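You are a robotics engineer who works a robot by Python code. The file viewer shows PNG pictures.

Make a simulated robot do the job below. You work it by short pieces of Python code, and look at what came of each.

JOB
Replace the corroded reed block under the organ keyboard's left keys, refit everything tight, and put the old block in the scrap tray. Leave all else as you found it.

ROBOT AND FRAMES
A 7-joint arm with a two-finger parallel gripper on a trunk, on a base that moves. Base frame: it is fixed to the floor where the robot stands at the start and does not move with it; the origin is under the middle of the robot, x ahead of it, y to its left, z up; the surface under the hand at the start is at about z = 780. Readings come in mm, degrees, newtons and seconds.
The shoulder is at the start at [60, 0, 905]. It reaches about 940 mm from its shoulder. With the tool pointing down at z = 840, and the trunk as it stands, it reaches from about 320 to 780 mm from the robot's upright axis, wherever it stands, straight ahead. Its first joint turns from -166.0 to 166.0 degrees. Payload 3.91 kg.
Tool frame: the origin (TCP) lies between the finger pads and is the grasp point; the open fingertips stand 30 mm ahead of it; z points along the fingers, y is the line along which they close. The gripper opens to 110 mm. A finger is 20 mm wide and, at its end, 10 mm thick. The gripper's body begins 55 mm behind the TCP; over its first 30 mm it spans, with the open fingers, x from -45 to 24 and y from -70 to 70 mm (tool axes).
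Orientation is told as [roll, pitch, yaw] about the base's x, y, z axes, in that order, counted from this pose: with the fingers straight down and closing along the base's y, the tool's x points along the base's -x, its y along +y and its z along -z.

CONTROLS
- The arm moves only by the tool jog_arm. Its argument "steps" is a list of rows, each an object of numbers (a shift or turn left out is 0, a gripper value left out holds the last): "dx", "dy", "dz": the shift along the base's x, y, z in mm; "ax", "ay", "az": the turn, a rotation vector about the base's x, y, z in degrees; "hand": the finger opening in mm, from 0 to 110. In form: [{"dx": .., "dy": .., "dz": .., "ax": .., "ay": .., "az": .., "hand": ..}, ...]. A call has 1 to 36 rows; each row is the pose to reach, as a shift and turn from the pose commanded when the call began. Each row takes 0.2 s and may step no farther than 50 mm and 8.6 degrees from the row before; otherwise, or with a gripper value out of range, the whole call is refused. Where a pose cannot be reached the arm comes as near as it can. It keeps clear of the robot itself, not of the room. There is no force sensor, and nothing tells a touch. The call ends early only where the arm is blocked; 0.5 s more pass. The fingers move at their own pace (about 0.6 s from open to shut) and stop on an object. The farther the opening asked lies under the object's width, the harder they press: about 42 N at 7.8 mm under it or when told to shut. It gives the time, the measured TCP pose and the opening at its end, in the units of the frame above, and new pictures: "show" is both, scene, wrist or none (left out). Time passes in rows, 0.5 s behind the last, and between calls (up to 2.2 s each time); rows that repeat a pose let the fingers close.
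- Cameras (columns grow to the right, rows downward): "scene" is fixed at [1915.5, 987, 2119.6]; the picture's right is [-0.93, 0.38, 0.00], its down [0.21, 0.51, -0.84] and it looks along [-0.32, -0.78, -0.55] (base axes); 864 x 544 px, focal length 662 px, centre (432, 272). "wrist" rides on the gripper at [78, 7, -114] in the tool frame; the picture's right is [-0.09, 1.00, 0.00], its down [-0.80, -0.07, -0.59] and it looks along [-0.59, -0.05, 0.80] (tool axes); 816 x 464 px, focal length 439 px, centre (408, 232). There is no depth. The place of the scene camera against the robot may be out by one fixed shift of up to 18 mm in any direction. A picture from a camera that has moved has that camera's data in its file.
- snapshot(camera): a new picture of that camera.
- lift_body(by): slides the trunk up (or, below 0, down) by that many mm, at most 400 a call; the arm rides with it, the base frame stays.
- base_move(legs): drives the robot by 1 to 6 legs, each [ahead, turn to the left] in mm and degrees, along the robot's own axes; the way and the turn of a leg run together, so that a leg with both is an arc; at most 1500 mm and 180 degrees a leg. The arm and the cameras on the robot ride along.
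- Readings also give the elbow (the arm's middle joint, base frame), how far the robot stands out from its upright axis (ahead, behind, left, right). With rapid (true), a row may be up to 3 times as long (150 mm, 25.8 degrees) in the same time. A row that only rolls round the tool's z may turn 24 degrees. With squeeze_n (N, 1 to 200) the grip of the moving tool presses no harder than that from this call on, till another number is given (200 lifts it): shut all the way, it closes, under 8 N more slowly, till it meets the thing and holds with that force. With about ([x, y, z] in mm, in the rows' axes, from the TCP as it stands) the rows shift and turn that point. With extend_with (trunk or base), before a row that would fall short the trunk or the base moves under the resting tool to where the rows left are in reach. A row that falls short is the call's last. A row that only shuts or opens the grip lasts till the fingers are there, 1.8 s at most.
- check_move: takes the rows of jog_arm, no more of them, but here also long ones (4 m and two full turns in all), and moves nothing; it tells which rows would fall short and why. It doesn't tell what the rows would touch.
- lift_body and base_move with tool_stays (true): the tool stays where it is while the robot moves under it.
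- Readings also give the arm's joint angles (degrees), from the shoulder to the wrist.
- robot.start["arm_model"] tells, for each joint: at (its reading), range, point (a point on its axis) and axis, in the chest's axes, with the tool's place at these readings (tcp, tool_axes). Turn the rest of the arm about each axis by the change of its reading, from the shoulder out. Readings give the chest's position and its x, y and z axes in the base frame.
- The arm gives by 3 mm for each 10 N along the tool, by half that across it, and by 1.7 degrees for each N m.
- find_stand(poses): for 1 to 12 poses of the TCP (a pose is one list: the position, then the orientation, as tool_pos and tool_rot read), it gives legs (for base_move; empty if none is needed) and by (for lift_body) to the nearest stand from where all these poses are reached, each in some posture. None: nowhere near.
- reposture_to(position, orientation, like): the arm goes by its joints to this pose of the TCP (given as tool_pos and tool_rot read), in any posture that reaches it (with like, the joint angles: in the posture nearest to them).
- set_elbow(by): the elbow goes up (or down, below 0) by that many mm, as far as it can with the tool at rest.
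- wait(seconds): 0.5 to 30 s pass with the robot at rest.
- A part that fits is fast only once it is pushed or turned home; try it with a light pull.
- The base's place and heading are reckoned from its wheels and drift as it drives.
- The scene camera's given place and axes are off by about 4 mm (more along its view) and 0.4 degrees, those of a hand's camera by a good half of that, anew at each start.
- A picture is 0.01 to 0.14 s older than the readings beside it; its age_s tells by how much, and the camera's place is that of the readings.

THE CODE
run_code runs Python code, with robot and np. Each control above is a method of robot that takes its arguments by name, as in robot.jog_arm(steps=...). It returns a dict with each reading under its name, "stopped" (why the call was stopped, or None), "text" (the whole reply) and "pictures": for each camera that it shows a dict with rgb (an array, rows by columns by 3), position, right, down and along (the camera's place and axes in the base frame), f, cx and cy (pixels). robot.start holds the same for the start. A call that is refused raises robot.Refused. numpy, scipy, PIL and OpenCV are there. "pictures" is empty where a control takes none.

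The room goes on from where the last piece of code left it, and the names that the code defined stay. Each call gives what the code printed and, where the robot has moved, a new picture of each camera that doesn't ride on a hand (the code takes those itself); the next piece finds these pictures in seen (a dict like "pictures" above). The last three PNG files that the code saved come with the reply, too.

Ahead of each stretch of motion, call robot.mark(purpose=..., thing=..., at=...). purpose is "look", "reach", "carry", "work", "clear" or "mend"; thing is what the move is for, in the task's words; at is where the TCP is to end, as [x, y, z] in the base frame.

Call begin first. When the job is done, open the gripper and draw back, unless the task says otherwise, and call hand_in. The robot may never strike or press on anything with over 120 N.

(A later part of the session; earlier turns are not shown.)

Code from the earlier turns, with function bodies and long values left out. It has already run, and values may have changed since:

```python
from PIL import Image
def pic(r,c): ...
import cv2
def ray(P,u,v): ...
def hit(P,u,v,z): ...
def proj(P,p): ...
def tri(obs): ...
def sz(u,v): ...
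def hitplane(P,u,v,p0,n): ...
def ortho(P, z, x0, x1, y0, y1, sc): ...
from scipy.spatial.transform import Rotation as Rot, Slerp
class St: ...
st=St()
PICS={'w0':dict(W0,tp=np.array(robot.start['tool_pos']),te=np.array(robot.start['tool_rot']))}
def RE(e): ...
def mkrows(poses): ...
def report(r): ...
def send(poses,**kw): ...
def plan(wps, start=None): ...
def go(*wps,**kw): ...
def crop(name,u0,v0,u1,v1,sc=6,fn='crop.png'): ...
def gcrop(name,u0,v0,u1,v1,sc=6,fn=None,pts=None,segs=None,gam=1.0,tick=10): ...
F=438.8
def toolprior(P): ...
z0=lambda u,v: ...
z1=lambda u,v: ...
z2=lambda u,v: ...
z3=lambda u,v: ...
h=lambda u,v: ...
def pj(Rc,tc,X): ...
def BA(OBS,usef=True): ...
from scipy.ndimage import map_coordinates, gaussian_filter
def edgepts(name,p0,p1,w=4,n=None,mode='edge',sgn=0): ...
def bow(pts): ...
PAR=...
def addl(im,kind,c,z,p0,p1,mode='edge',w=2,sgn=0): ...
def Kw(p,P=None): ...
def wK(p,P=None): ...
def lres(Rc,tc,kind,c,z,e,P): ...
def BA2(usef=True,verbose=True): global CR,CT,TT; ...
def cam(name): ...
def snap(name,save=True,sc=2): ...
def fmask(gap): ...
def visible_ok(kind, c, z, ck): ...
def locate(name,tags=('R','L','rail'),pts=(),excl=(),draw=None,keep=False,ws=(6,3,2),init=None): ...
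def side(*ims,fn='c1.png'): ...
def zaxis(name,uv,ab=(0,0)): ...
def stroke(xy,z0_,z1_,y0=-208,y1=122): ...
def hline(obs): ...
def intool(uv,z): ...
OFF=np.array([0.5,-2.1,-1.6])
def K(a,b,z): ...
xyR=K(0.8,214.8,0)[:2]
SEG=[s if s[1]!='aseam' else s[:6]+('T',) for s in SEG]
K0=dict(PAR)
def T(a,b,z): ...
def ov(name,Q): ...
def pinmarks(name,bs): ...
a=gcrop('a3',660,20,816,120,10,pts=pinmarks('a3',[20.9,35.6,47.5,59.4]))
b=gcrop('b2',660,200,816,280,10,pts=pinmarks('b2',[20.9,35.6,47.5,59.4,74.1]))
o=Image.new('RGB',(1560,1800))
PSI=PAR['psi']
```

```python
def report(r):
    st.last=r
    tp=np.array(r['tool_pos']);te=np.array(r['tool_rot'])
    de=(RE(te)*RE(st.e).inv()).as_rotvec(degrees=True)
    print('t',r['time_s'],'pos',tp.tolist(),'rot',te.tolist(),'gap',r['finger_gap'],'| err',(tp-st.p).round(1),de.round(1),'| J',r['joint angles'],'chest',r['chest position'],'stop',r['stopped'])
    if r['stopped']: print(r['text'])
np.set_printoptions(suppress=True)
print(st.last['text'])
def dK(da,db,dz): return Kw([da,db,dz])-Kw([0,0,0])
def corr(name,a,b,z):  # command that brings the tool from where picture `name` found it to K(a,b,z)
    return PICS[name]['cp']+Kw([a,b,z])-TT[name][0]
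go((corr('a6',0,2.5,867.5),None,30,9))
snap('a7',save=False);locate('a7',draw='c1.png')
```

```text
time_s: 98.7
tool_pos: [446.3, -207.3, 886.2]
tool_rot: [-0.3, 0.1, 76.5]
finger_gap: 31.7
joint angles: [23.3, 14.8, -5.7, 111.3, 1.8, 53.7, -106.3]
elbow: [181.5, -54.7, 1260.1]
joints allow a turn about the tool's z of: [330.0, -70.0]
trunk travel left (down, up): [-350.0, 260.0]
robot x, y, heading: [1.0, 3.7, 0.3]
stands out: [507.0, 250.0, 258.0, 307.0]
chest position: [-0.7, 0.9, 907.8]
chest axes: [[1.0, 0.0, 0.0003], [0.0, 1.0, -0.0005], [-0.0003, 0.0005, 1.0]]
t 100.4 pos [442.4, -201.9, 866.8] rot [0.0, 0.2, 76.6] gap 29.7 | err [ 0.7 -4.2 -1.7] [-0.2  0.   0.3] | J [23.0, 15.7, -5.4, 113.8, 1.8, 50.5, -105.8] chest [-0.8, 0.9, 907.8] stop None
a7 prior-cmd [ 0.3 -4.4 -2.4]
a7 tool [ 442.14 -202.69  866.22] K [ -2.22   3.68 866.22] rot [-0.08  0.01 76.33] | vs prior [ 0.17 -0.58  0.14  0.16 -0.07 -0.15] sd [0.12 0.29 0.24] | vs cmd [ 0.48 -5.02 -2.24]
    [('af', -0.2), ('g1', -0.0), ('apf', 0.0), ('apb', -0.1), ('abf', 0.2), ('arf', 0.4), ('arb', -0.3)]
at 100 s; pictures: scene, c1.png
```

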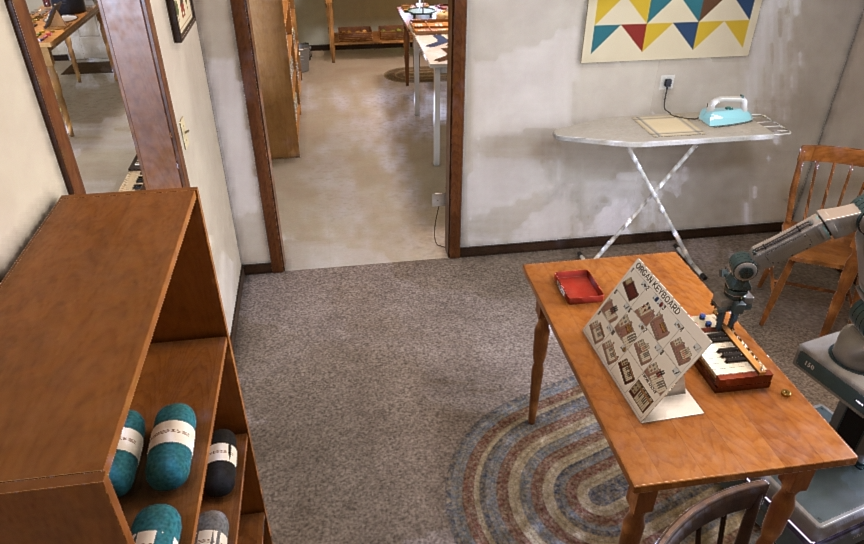

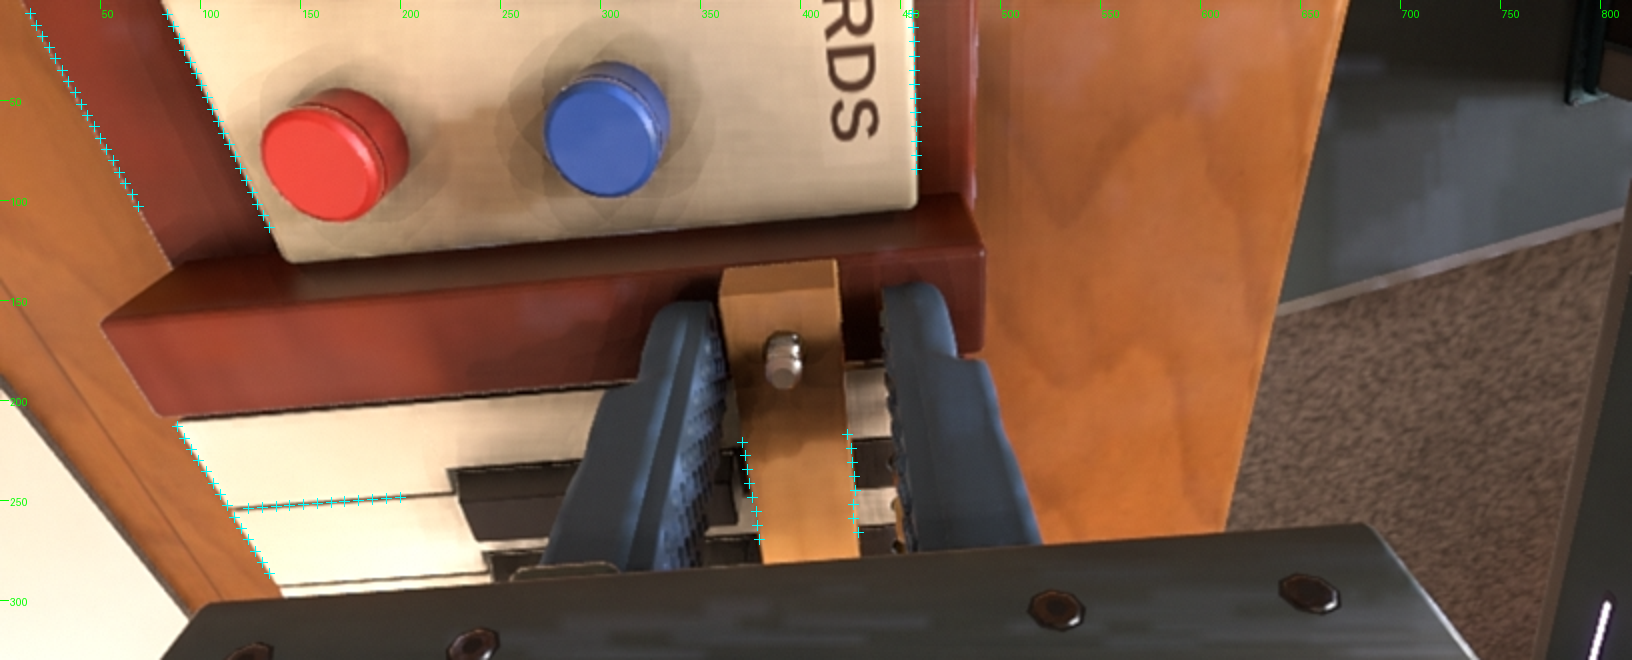

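```python
go((corr('a7',-0.2,3.7,866.7),None,26),(None,None,0))
snap('a8',save=False);locate('a8')
robot.mark(purpose='carry',thing='key rail',at=Kw([-76,4,812]).tolist())
go((st.p+[0,0,8],None,0,3))
snap('a9');locate('a9',tags=('R','L'))
```

```text
t 101.1 pos [442.9, -201.5, 866.7] rot [0.0, 0.3, 76.6] gap 19.2 | err [-0.7 -3.4 -2.2] [-0.3  0.1  0.3] | J [22.9, 15.9, -5.4, 113.6, 1.7, 50.6, -105.7] chest [-0.8, 0.8, 907.8] stop None
a8 prior-cmd [ 0.  -3.5 -2.9]
a8 tool [ 444.38 -202.66  866.38] K [ -0.05   4.25 866.38] rot [ 0.06  0.17 76.29] | vs prior [ 0.75 -0.99  0.36  0.11  0.02 -0.21] sd [0.11 0.29 0.24] | vs cmd [ 0.76 -4.53 -2.56]
    [('af', -0.1), ('g1', 0.0), ('apf', 0.1), ('apb', 0.1), ('abf', 0.0), ('arf', -0.1)]
t 102.0 pos [444.4, -200.7, 873.9] rot [0.0, 0.3, 76.6] gap 19.2 | err [ 0.8 -2.6 -3. ] [-0.3  0.1  0.3] | J [22.9, 15.2, -5.4, 112.9, 1.6, 52.0, -105.6] chest [-0.8, 0.8, 907.8] stop None
a9 prior-cmd [ 0.1 -3.  -2.7]
a9 tool [ 444.18 -203.03  874.88] K [ -0.15   3.84 874.88] rot [-0.02  0.1  76.37] | vs prior [ 0.48 -1.86  0.66  0.1  -0.04 -0.14] sd [0.2  0.33 0.25] | vs cmd [ 0.56 -4.9  -2.06]
    [('af', -0.1), ('g1', -0.1), ('g2', 0.1), ('apf', 0.1), ('apb', -0.0), ('abf', 0.1)]
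at 102 s; pictures: scene, a9.png
```

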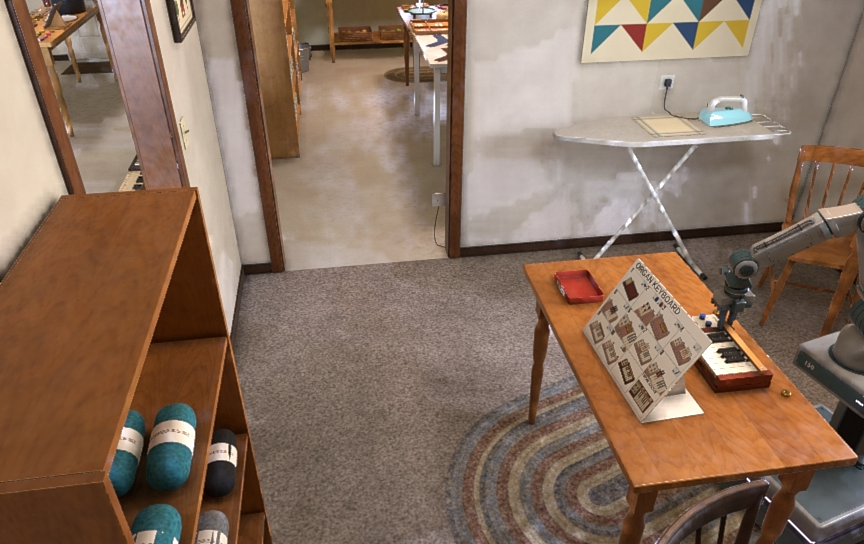

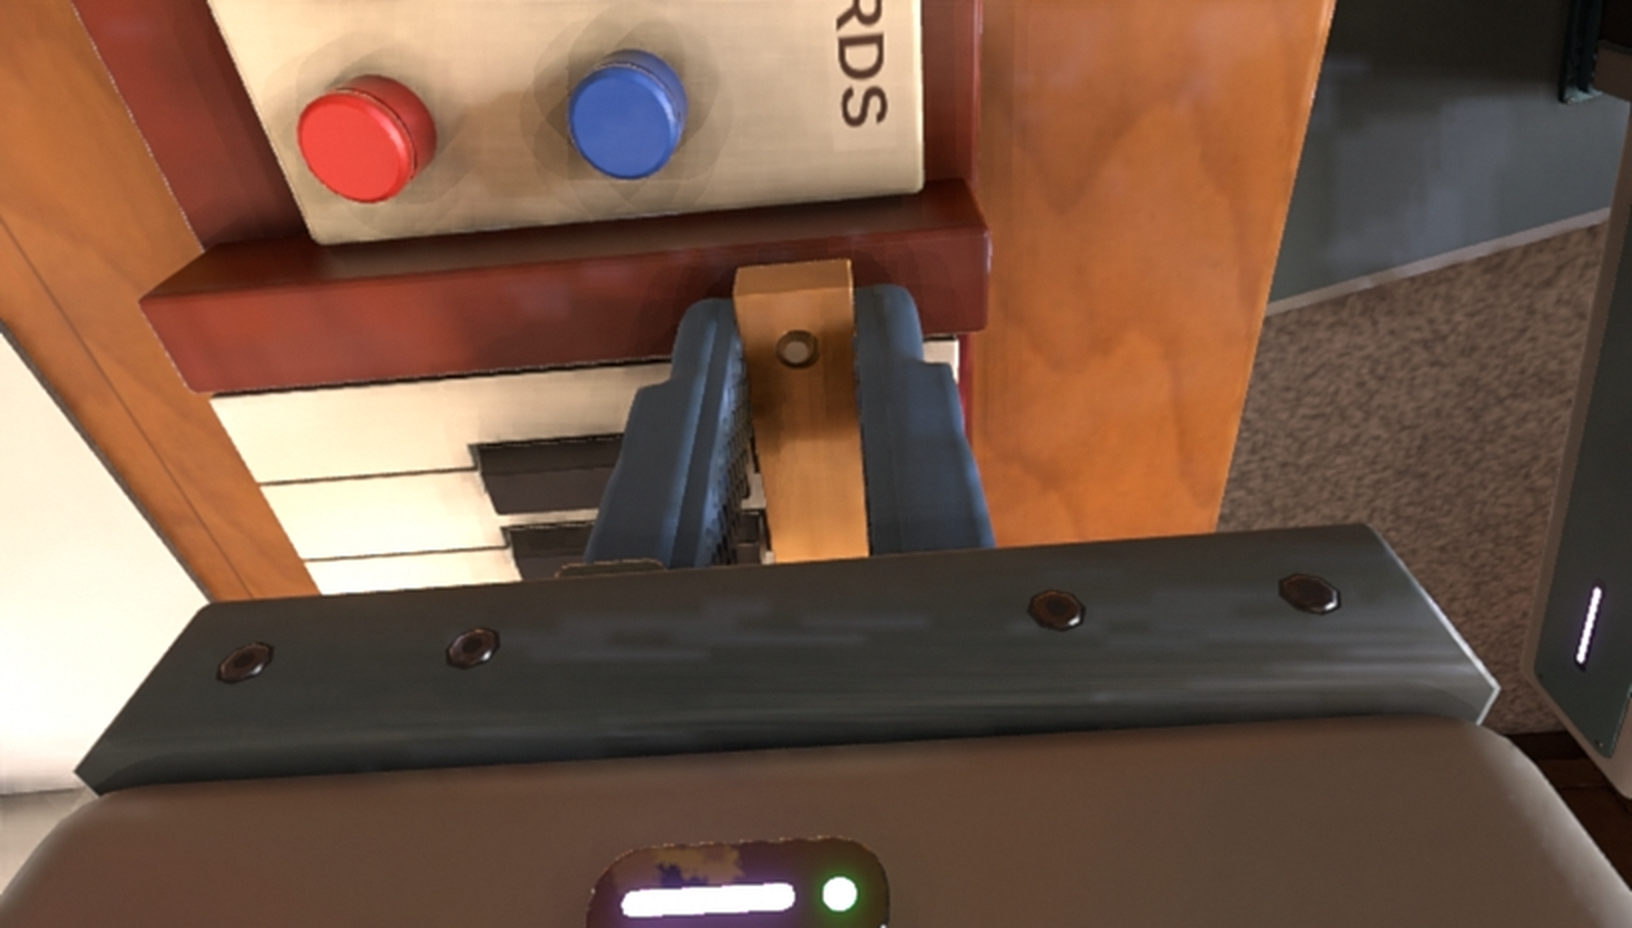

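```python
go((st.p+[0,0,24],None,0,6))
snap('a10',save=False);locate('a10',tags=('R','L'))
Sx=robot.snapshot(camera='scene')['pictures']['scene']
side(gcrop('a8',340,110,460,290,5),gcrop('a10',340,110,460,290,5),gcrop(Sx,685,290,805,410,7))
```

```text
t 103.2 pos [443.1, -198.5, 899.5] rot [0.0, 0.3, 76.6] gap 19.2 | err [-0.5 -0.4 -1.4] [-0.3  0.1  0.3] | J [22.7, 12.9, -5.4, 111.4, 1.3, 55.7, -105.2] chest [-0.7, 0.8, 907.8] stop None
a10 prior-cmd [-1.  -0.7 -1.5]
a10 tool [ 442.41 -200.6   899.8 ] K [ -2.45   5.78 899.8 ] rot [-0.05  0.09 76.39] | vs prior [-0.18 -1.8   0.32  0.13 -0.08 -0.12] sd [0.24 0.36 0.28] | vs cmd [-1.21 -2.46 -1.13]
    [('af', -0.1), ('g3', 0.2), ('g1', -0.2), ('g2', 0.0), ('apf', 0.2), ('apb', -0.1), ('abf', -0.1)]
at 103 s; pictures: scene
```

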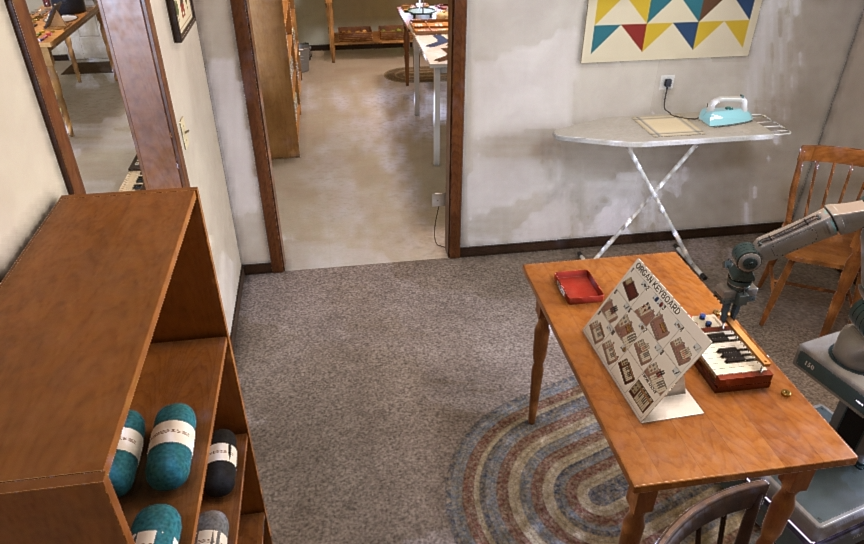

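View /workdir/runs/start0/c1.png

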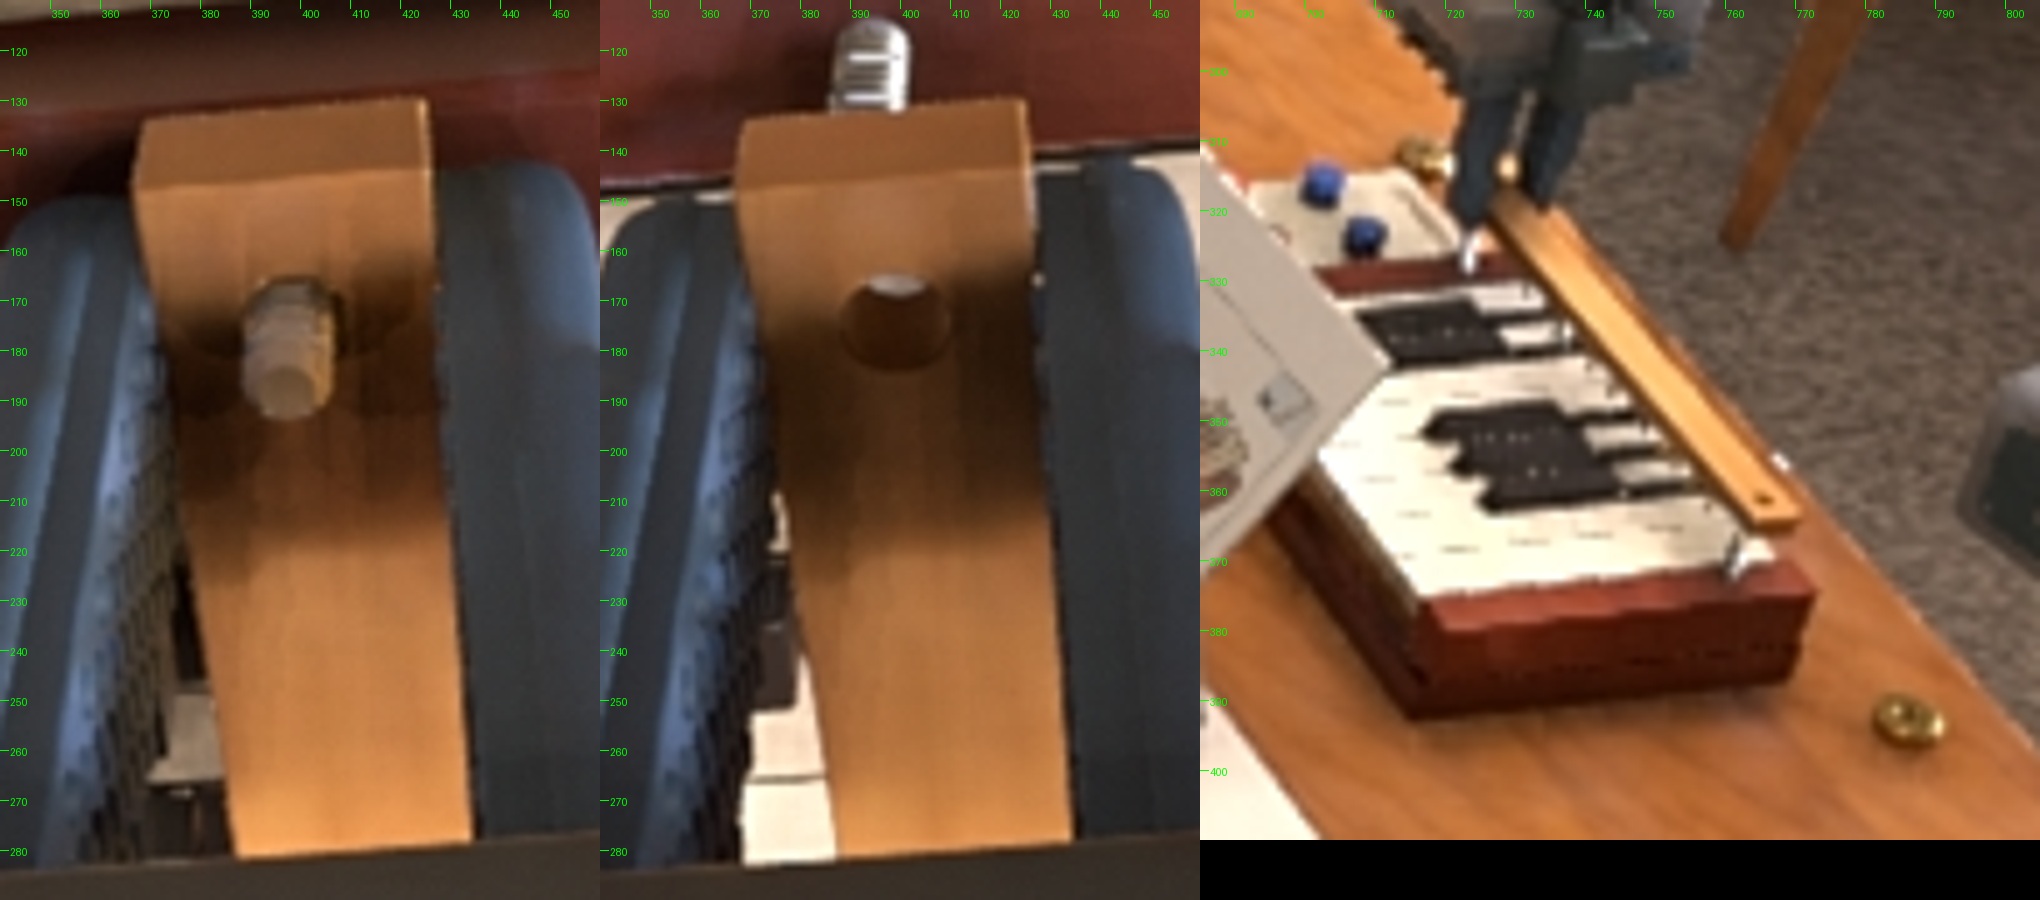

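```python
go((K(-66,5,897),None,0,25),(K(-76,5,875),None,0,25),(K(-76,5,825),None,0,20),(K(-76,5,814),None,0,8))
snap('a11');locate('a11',tags=('R','L'))
```

```text
t 105.3 pos [371.9, -187.4, 810.8] rot [0.2, 0.1, 76.5] gap 19.2 | err [ 1.6 -5.6 -4.8] [-0.1  0.2  0.2] | J [25.3, 13.3, -6.3, 129.5, 2.3, 37.6, -109.7] chest [-1.1, 2.1, 908.9] stop None
a11 prior-cmd [ 1.6 -5.2 -5.6]
a11 tool [ 371.85 -187.    810.03] K [-74.22   2.24 810.03] rot [ 0.24  0.08 76.43] | vs prior [0. 0. 0. 0. 0. 0.] sd [1.5 1.5 1.5] | vs cmd [ 1.57 -5.21 -5.57]
    []
at 105 s; pictures: scene, a11.png
```

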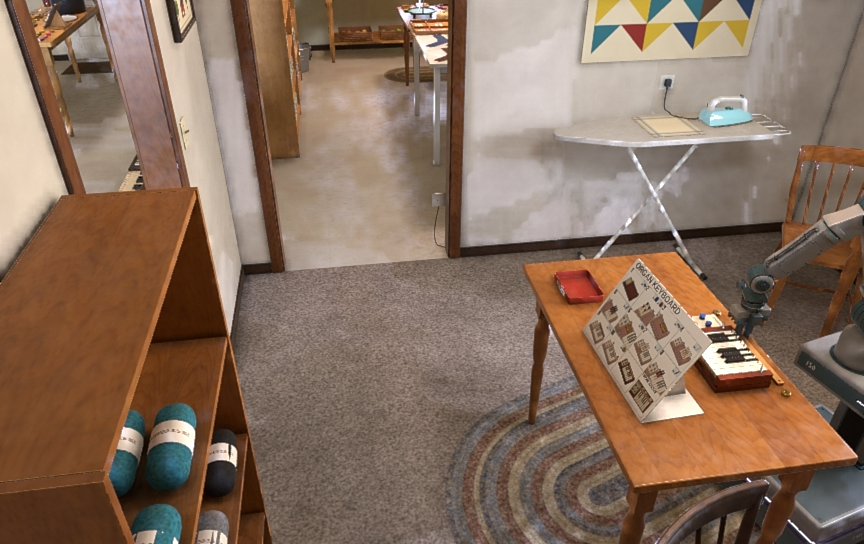

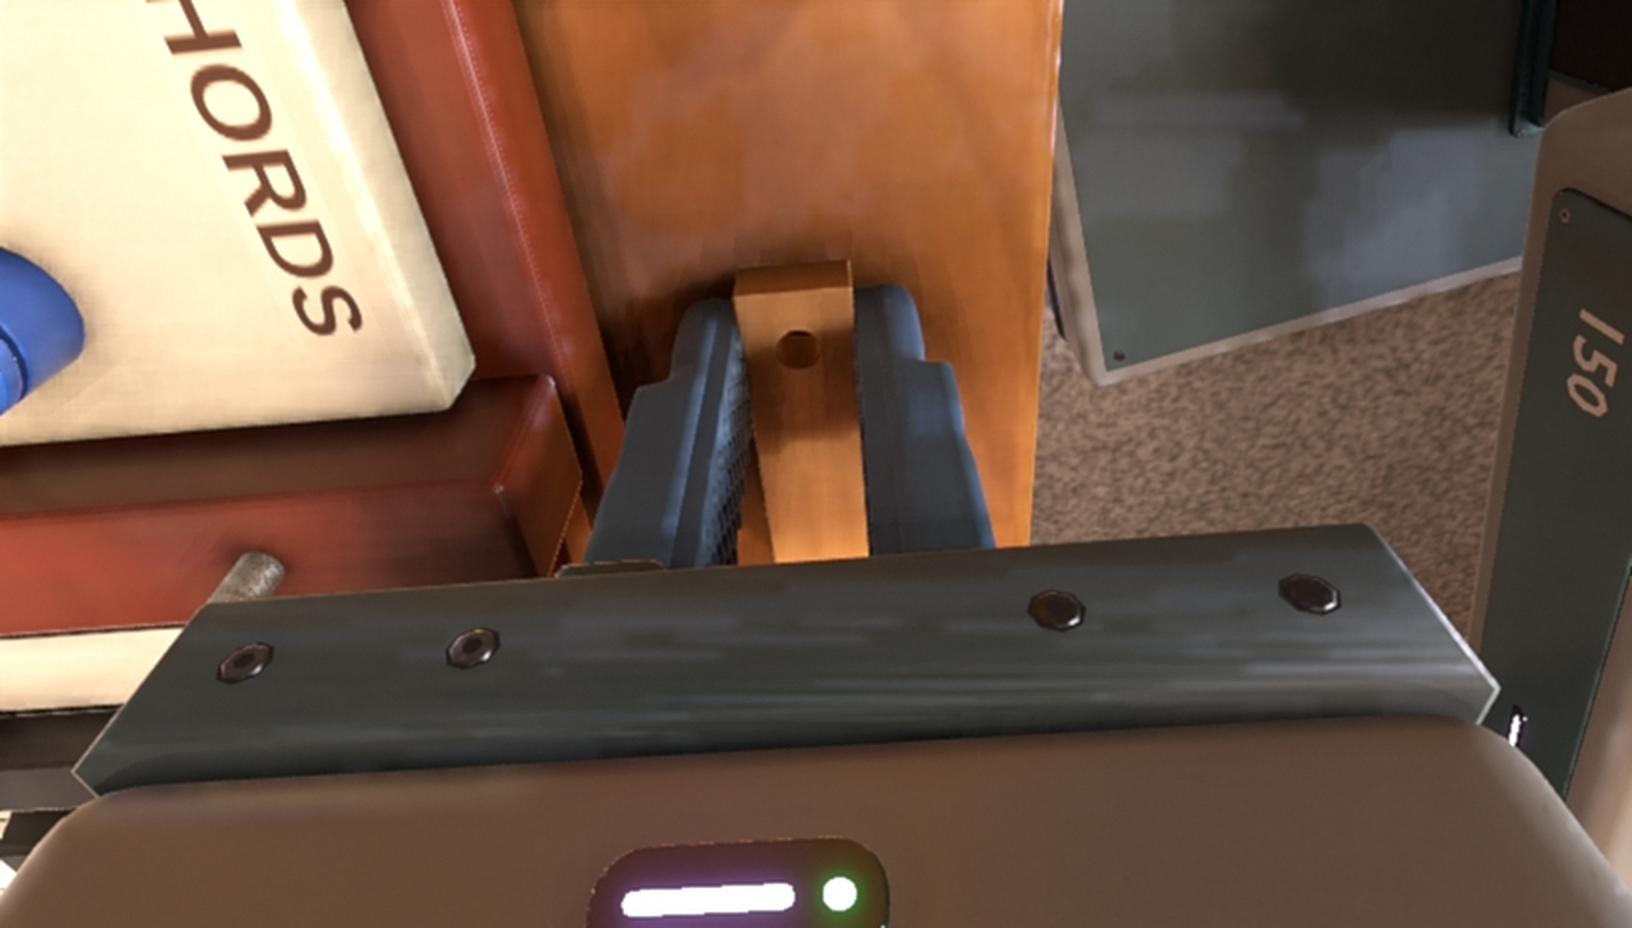

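```python
robot.mark(purpose='clear',thing='key rail',at=Kw([-76,5,890]).tolist())
ps=plan([(None,None,30),(K(-76,5,860),None,30,20),(K(-70,8,895),PSI+75,30,25)])
send(ps)
snap('a12',save=False)
robot.mark(purpose='reach',thing='first black key (C sharp)',at=Kw([35,35.6,865]).tolist())
go((K(25,33,905),PSI+10,15,25),(K(35,35.6,892),PSI,15,8,4))
snap('k1');locate('k1',tags=('R','L'),draw='c1.png')
r=robot.wait(seconds=1.0);report(r)
snap('k1b',save=False);locate('k1b',tags=('R','L'))
```

```text
t 107.9 pos [379.1, -181.4, 894.3] rot [-0.5, -0.1, 61.5] gap 30.1 | err [ 2.3 -1.1 -2.3] [-0.2 -0.5  0.2] | J [23.0, 4.6, -7.3, 123.3, 1.1, 51.9, -92.4] chest [-1.9, 1.4, 908.1] stop None
a12 prior-cmd [ 1.5 -0.7 -2. ]
t 111.2 pos [486.6, -181.3, 891.1] rot [-0.1, 0.1, -13.7] gap 15.1 | err [ 1.2 -2.9 -2.5] [-0.1  0.1  0. ] | J [9.8, 18.2, -15.9, 106.1, 5.7, 56.6, -14.5] chest [0.1, 0.2, 910.1] stop None
k1 prior-cmd [ 0.9 -2.4 -2.6]
k1 tool [ 484.33 -181.18  891.84] K [ 33.66  34.6  891.84] rot [ -0.14   0.   -13.55] | vs prior [-1.94 -0.38  0.84 -0.03 -0.08  0.15] sd [0.22 0.12 0.08] | vs cmd [-1.04 -2.76 -1.76]
    [('af', 0.1), ('g3', 0.0), ('g7', -0.0), ('g4', -0.0), ('g5', 0.1), ('g6', 0.0), ('bpl', 0.2), ('bpl', -0.1), ('bpl', 2.2), ('apf', -0.1), ('bco', -0.2)]
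t 112.2 pos [486.4, -180.9, 891.2] rot [-0.1, 0.1, -13.7] gap 15.1 | err [ 1.  -2.5 -2.4] [-0.1  0.1  0. ] | J [9.7, 18.2, -15.9, 106.1, 5.7, 56.5, -14.4] chest [0.1, 0.2, 910.1] stop None
k1b prior-cmd [ 0.7 -2.  -2.5]
k1b tool [ 484.15 -180.85  891.97] K [ 33.4   34.87 891.97] rot [ -0.14   0.01 -13.54] | vs prior [-1.93 -0.45  0.87 -0.02 -0.07  0.16] sd [0.22 0.12 0.07] | vs cmd [-1.22 -2.43 -1.63]
    [('af', 0.1), ('g3', 0.0), ('g7', -0.0), ('g4', -0.0), ('g5', 0.1), ('g6', 0.0), ('bpl', 0.1), ('bpl', -0.0), ('bpl', 1.3), ('apf', -0.0), ('bco', -0.2)]
at 112 s; pictures: scene, k1.png, c1.png
```

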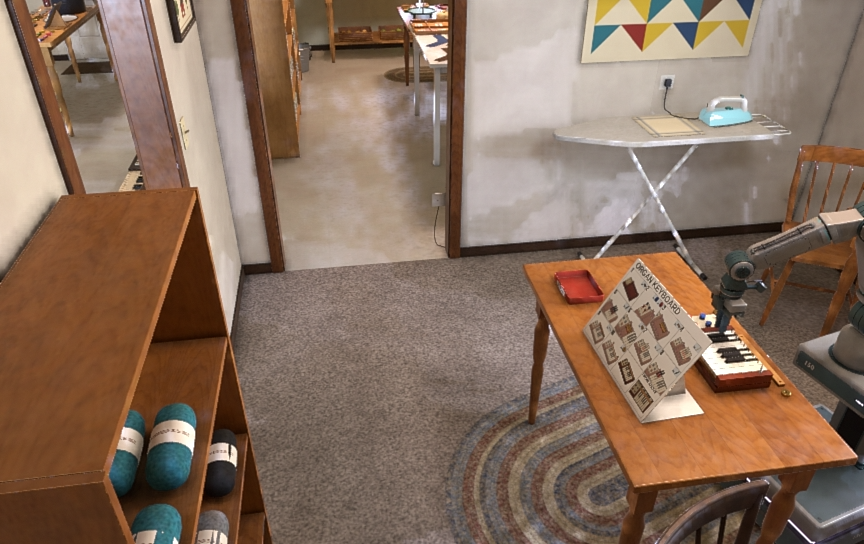

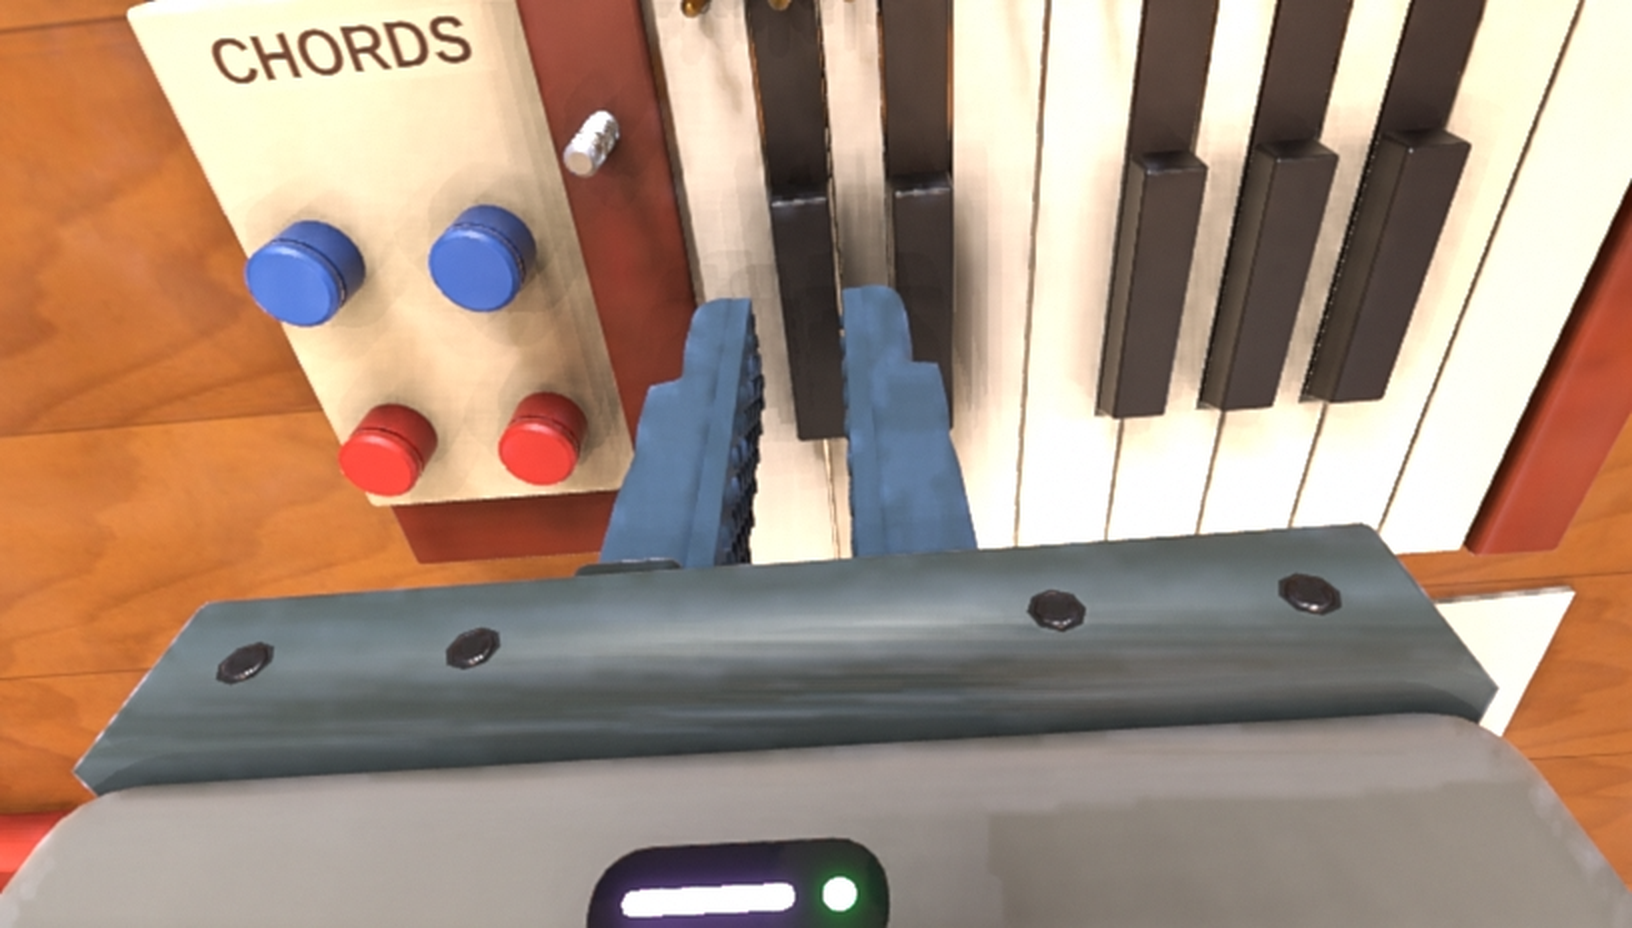

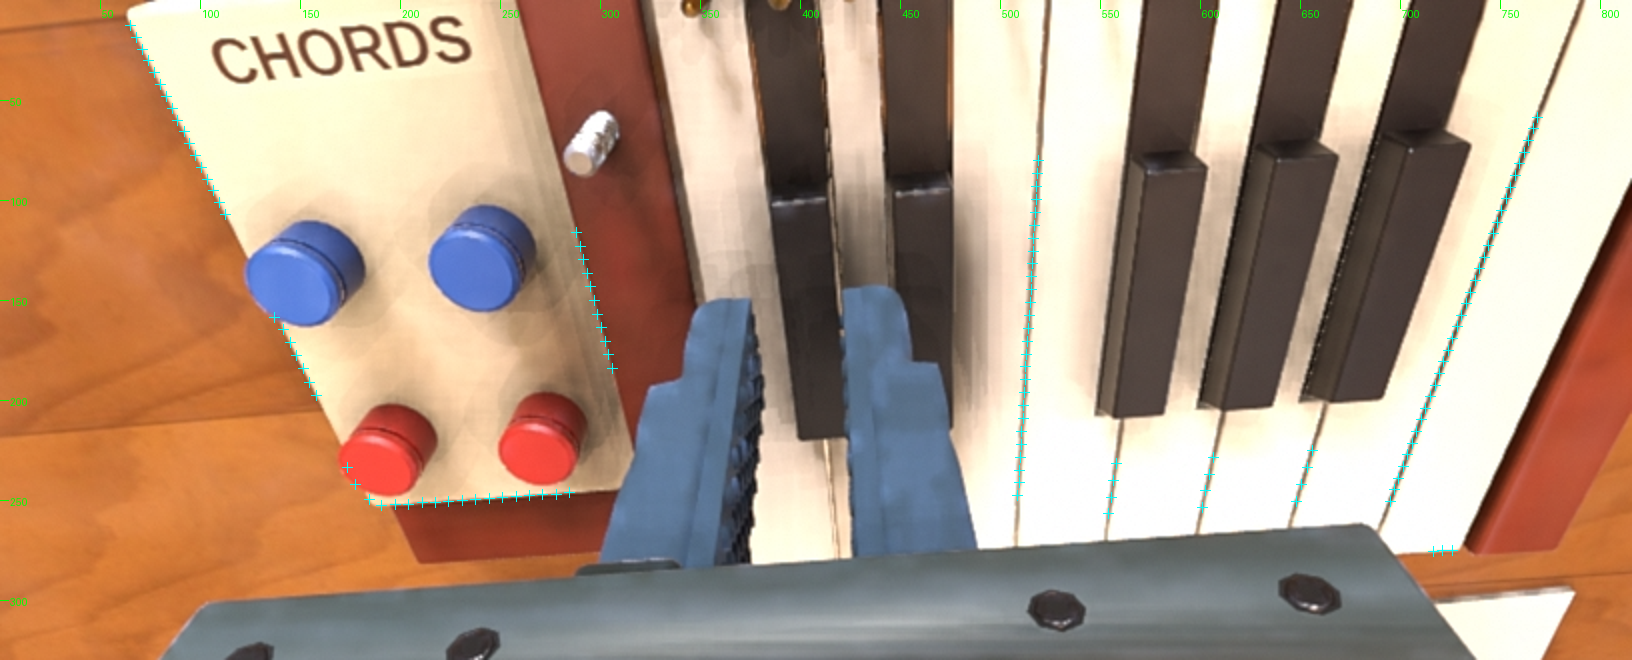

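```python
KOF={k:K0 for k in ['w0','w1','w2','w3','w4','w5','w6','a3','b1','b2']}
def camK(name):
    C=cam(name);P=KOF.get(name,PAR);Rz=Rot.from_euler('z',-P['psi'],degrees=True).as_matrix()
    return dict(C,position=wK(C['position'],P),right=Rz@C['right'],down=Rz@C['down'],along=Rz@C['along'])
def triK(*obs):
    p,r=tri([(camK(k),*uv) for k,uv in obs]);return p.round(2).tolist(),r
def hitK(name,uv,z): return hit(camK(name),*uv,z).round(2)
c4=lambda u,v:(100+u/7,v/7);c6=lambda u,v:(140+u/8,70+v/8)
print('Ds f+',triK(('w4',c4(241,305)),('w6',c6(160,822))))
print('Ds f-',triK(('w4',c4(440,218)),('w6',c6(248,680))))
print('Ds b+',triK(('w4',c4(912,1283)),('w6',c6(1133,1399)),('k1',h(951,185))))
print('Ds b-',triK(('w4',c4(1075,1222)),('w6',c6(1245,1285)),('k1',h(892,191))))
print('Cs f+',triK(('w4',c4(660,118)),('w6',c6(356,480))))
print('Cs f-',triK(('w4',c4(872,28)),('w6',c6(462,305)),('k1',h(798,440))))
print('Cs b+',triK(('w4',c4(1283,1155)),('k1',h(828,196))))
print('Cs b-',triK(('w4',c4(1452,1090)),('k1',h(771,202))))
for n,uv in dict(Csh=c6(430,122),DshL=c6(311,342),DshR=c6(229,492),Esh=c6(128,682)).items(): print(n,hitK('w6',uv,832.5))
print(hitK('w4',c4(232,143),832.5),hitK('w4',c4(466,38),832.5))
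print('stud',triK(('k1',h(580,160)),('a8',(340+289/5,110+390/5)),('a6',h(817,339))))
gcrop('k1',300,0,540,240,6,'c1.png',gam=.6)
```

```text
Ds f+ ([69.57, 63.91, 843.31], [[0.1, -0.4], [0.1, 0.3]])
Ds f- ([69.29, 51.8, 845.44], [[-0.1, 0.6], [-0.2, -0.5]])
Ds b+ ([14.08, 64.67, 842.71], [[-0.1, -0.8], [1.4, 0.5], [0.7, 1.0]])
Ds b- ([14.03, 53.64, 843.09], [[0.5, 0.1], [0.5, -0.1], [0.8, 0.8]])
Cs f+ ([69.57, 40.66, 843.39], [[0.1, -0.5], [0.2, 0.4]])
Cs f- ([69.4, 30.08, 842.44], [[-0.1, -0.5], [0.7, 0.3], [0.1, 0.2]])
Cs b+ ([13.71, 41.16, 842.55], [[-0.4, -0.1], [-0.4, -0.2]])
Cs b- ([13.99, 30.4, 842.56], [[-0.1, -0.0], [-0.1, -0.1]])
Csh [ 75.84  28.85 832.5 ]
DshL [ 75.74  42.55 832.5 ]
DshR [ 75.69  52.54 832.5 ]
Esh [ 75.53  65.9  832.5 ]
[ 75.44  66.18 832.5 ] [ 75.33  52.55 832.5 ]
stud ([-0.02, -0.06, 854.9], [[0.4, 1.2], [0.5, -2.1], [0.5, 1.5]])
at 112 s; pictures: c1.png
```

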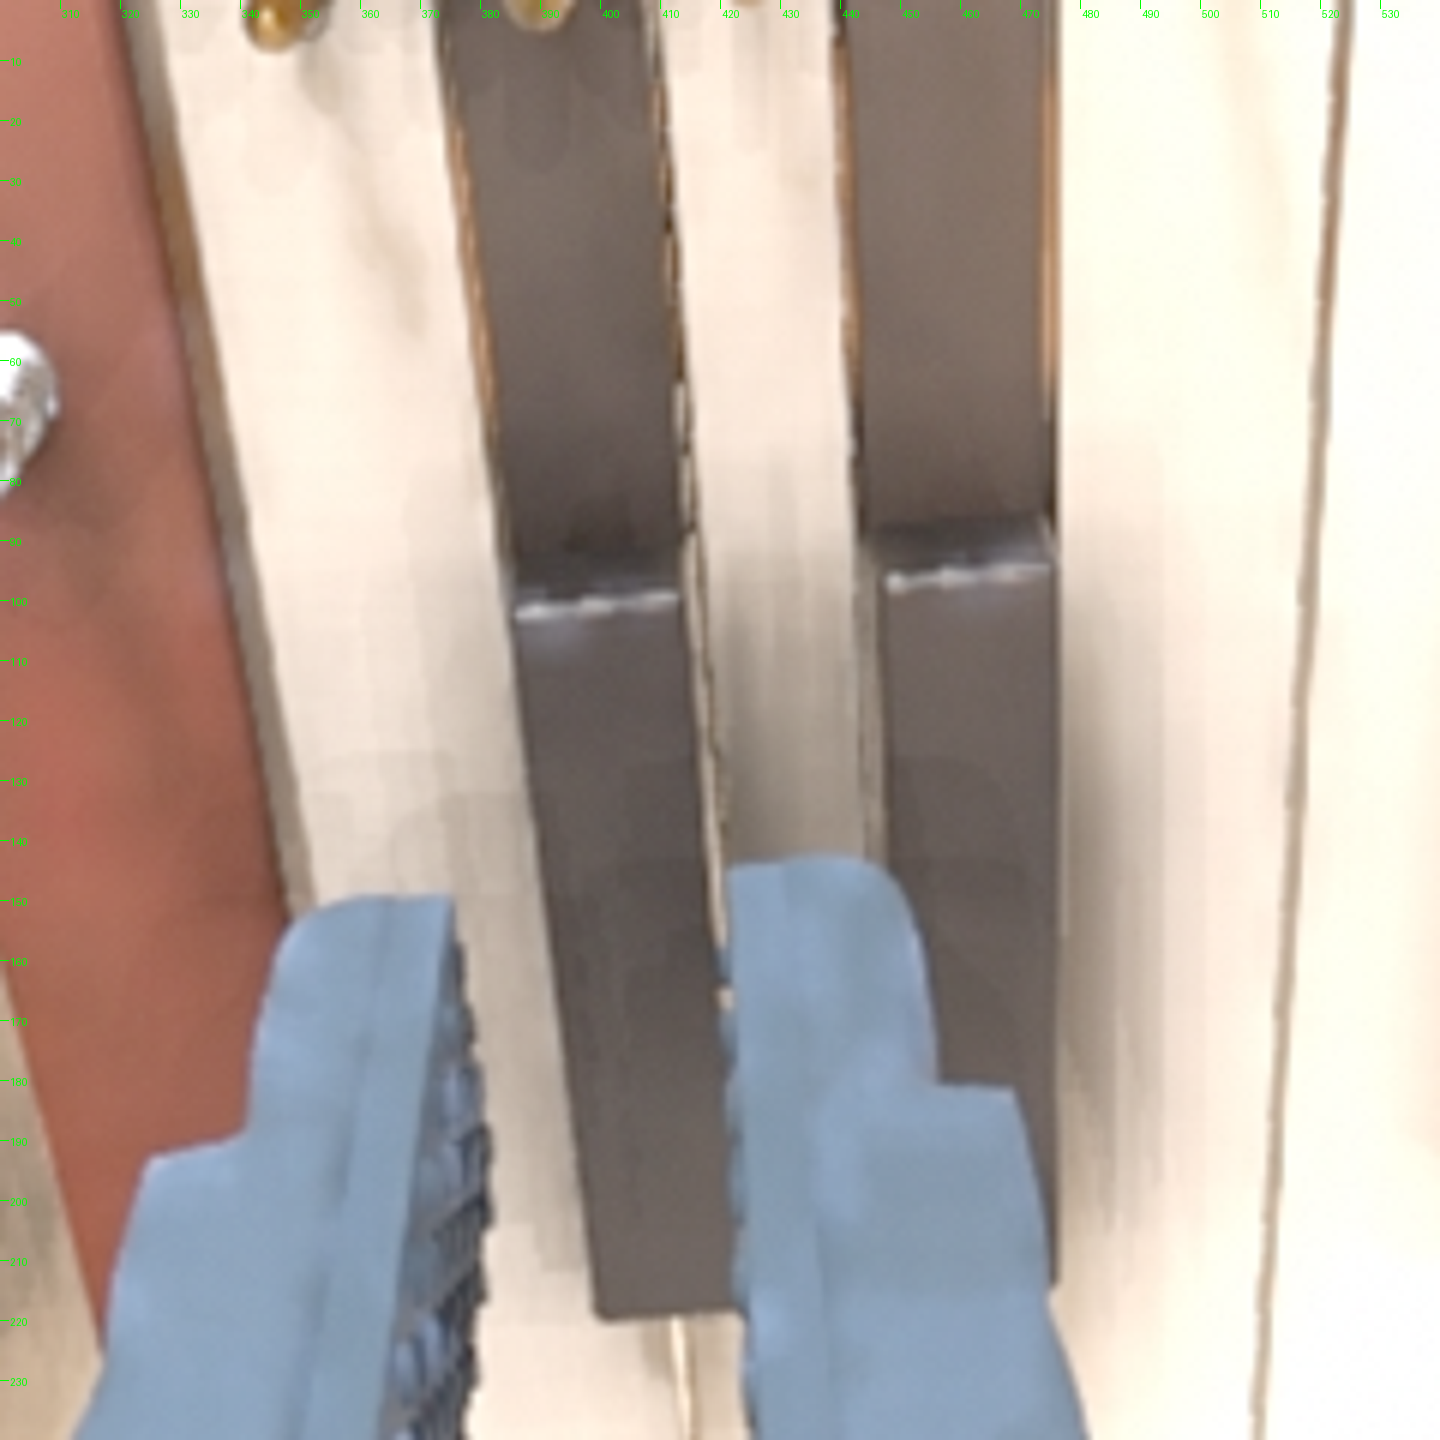

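```python
SEG=[s for s in SEG if not (s[1]=='bpl' and s[3]==84)]
p1=corr('k1b',25.5,35.1,878)
go((p1,None,15,7))
snap('k2',save=False);locate('k2',tags=('R','L'))
go((corr('k2',25,35.1,865.5),None,15,4.5))
snap('k3');locate('k3',tags=('R','L'))
```

```text
t 113.2 pos [479.6, -177.5, 877.6] rot [-0.1, 0.1, -13.6] gap 15.1 | err [ 1.9 -1.2 -2. ] [-0.1  0.1  0.1] | J [9.8, 18.2, -15.8, 108.7, 5.9, 53.9, -14.7] chest [0.1, 0.1, 910.1] stop None
k2 prior-cmd [ 0.9 -1.6 -2.8]
k2 tool [ 477.48 -178.33  877.98] K [ 26.33  35.74 877.98] rot [ -0.11   0.07 -13.58] | vs prior [-1.13 -0.43  1.16 -0.   -0.07  0.01] sd [0.31 0.14 0.08] | vs cmd [-0.27 -2.   -1.65]
    [('g3', 0.1), ('g7', -0.1), ('bpl', 0.0), ('bpl', -0.0), ('apf', 0.0), ('bco', -0.2)]
t 114.2 pos [476.2, -177.9, 865.8] rot [-0.1, 0.1, -13.7] gap 15.1 | err [-0.1 -1.3 -1.4] [-0.1  0.1  0. ] | J [10.1, 18.9, -15.6, 109.9, 6.3, 52.0, -15.2] chest [0.1, -0.1, 910.0] stop None
k3 prior-cmd [-0.3 -1.5 -1.6]
k3 tool [ 475.75 -179.17  865.98] K [ 24.85  34.5  865.98] rot [ -0.03   0.06 -13.64] | vs prior [-0.26 -1.06  0.45  0.06 -0.06  0.08] sd [1.46 0.37 0.07] | vs cmd [-0.56 -2.55 -1.17]
    [('g3', 0.1), ('g7', -0.1), ('bpl', 0.0), ('bpl', 0.1), ('bco', -0.2)]
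at 114 s; pictures: scene, k3.png
```

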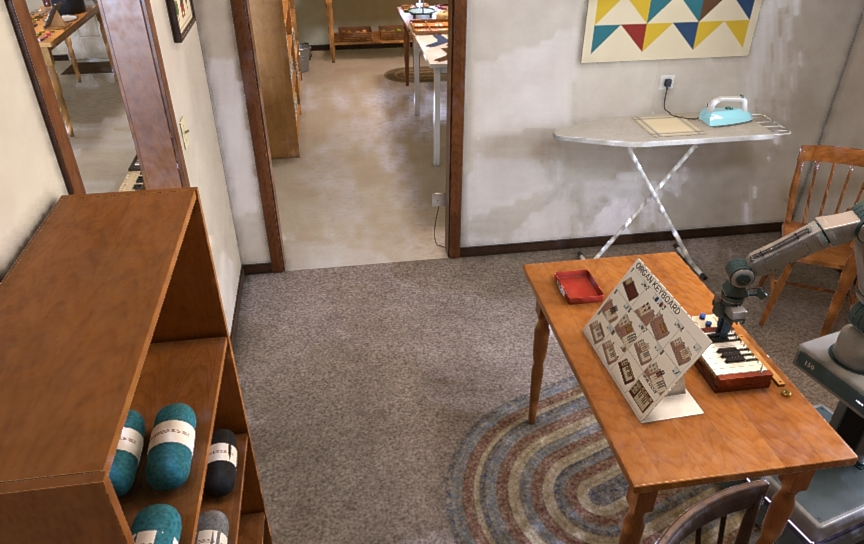

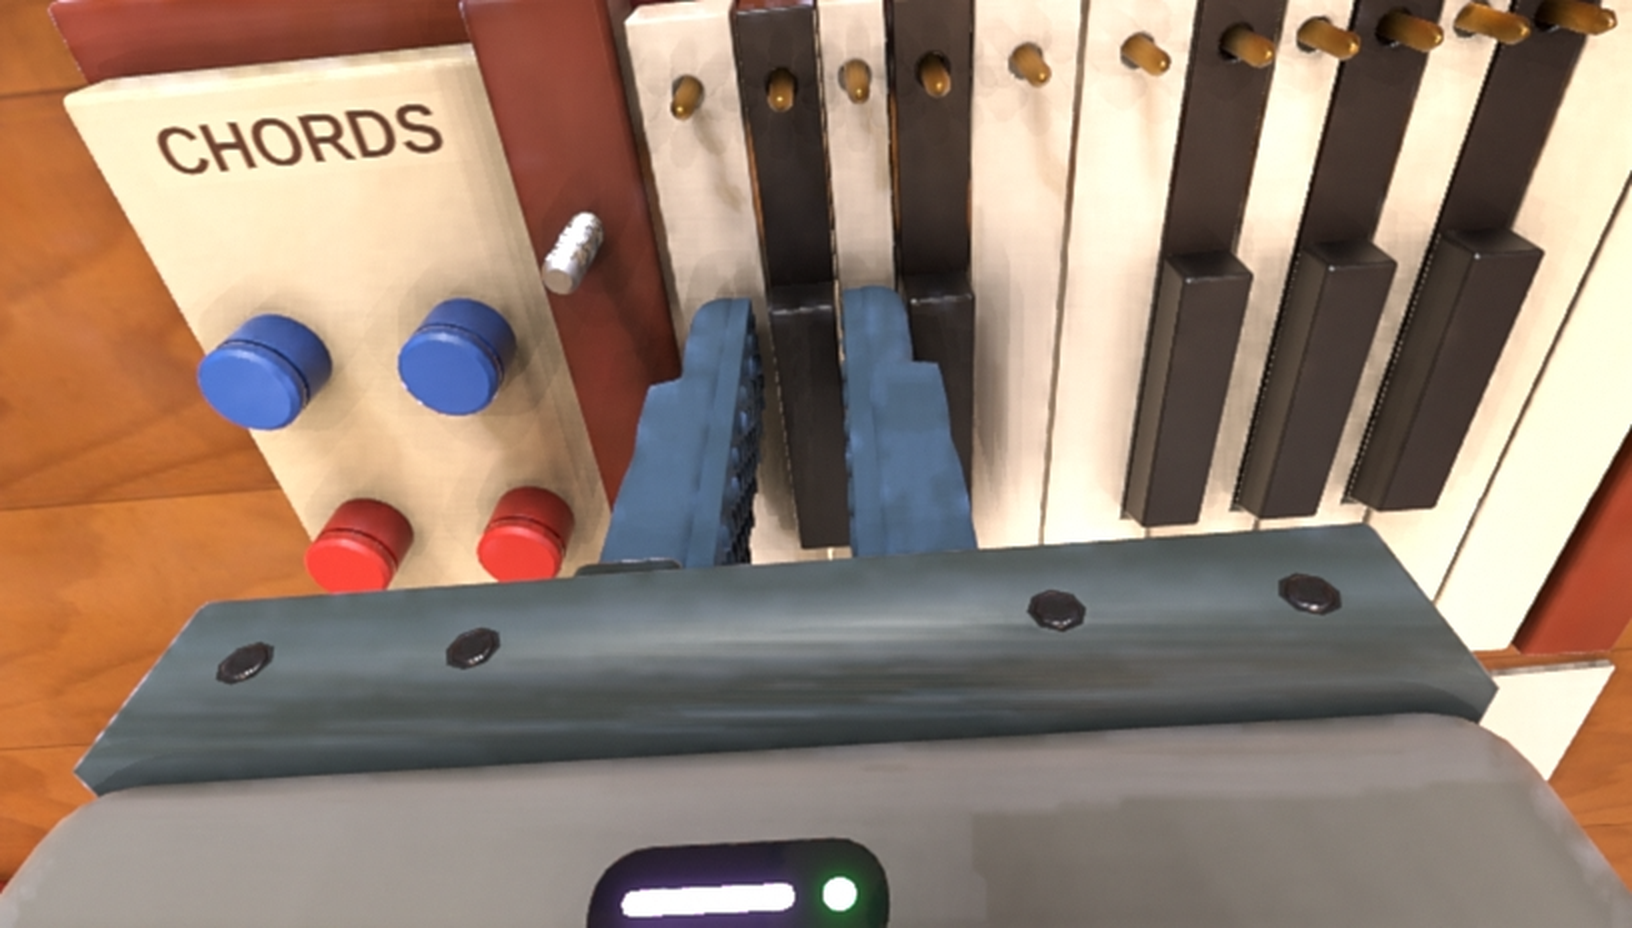

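```python
def orthoK(C,z,a0,a1,b0,b1,sc):
    A,B=np.meshgrid(np.arange(a0,a1,1/sc),np.arange(b0,b1,1/sc),indexing='ij')
    q=np.stack([A,B,np.full_like(A,z)],-1)-C['position']
    dd=q@C['along'];u=408+F*(q@C['right'])/dd;v=232+F*(q@C['down'])/dd
    return cv2.remap(C['rgb'],(u-0.5).astype(np.float32),(v-0.5).astype(np.float32),cv2.INTER_CUBIC),u,v
def hp(im):
    g=np.log(im.astype(np.float32).mean(2)+10);return gaussian_filter(g,1)-gaussian_filter(g,12)
TXT=[(-19,0,-82,-62),(-19,0,-62,-44),(-19,0,-44,-25)]
TPL=[hp(orthoK(camK('k1'),PAR['zp'],a0-4,a1+4,b0-4,b1+4,5)[0])[20:-20,20:-20] for a0,a1,b0,b1 in TXT]
TOFF=np.zeros((3,2))
def textpts(name,C=None):
    C=C or camK(name);m=fmask(PICS[name].get('gap',50));out=[]
    for i,((a0,a1,b0,b1),tp) in enumerate(zip(TXT,TPL)):
        im,u,v=orthoK(C,PAR['zp'],a0-4,a1+4,b0-4,b1+4,5);uu,vv=u[30:-30,20:-20],v[30:-30,20:-20]
        if uu.min()<1 or uu.max()>814 or vv.min()<1 or vv.max()>462 or m[vv.astype(int),uu.astype(int)].mean()>0.05: continue
        r=cv2.matchTemplate(hp(im),tp,cv2.TM_CCOEFF_NORMED);j,k=np.unravel_index(r.argmax(),r.shape)
        if r.max()<0.7 or min(j,k)==0 or j==r.shape[0]-1 or k==r.shape[1]-1: continue
        sub=lambda a,b,c:0.5*(a-c)/(a-2*b+c)
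        d=np.array([j+sub(*r[j-1:j+2,k])-20,k+sub(*r[j,k-1:k+2])-20])/5
        c=np.array([(a0+a1)/2,(b0+b1)/2,PAR['zp']])
        out.append((i,c,proj(C,c+[*d,0]),d.round(2)))
    return out
for k in['w0','w1','w2','w3','w4','w5','w6','a3','k1','k2','k3']: print(k,[(o[0],o[3].tolist()) for o in textpts(k)])
Image.fromarray(orthoK(camK('k1'),PAR['zp'],-30,10,-95,-15,10)[0]).save('c1.png')
```

```text
w0 [(0, [0.45, -0.23]), (1, [0.52, -0.27]), (2, [0.55, -0.24])]
w1 [(0, [0.23, 0.32]), (1, [0.26, 0.21]), (2, [0.26, 0.17])]
w2 [(0, [-0.11, 0.12]), (1, [-0.09, 0.04]), (2, [-0.1, -0.01])]
w3 [(0, [-0.59, 0.46])]
w4 [(0, [-0.63, 0.4]), (1, [-0.6, 0.4])]
w5 []
w6 [(1, [-0.43, 0.26]), (2, [-0.44, 0.3])]
a3 [(1, [0.68, 0.34]), (2, [0.67, 0.34])]
k1 [(0, [0.0, 0.0]), (1, [0.0, -0.0]), (2, [0.0, 0.0])]
k2 [(0, [0.22, -0.09]), (1, [0.24, -0.08]), (2, [0.25, -0.08])]
k3 [(0, [0.8, -0.12]), (1, [0.85, -0.1]), (2, [0.86, -0.08])]
at 114 s; pictures: c1.png
```

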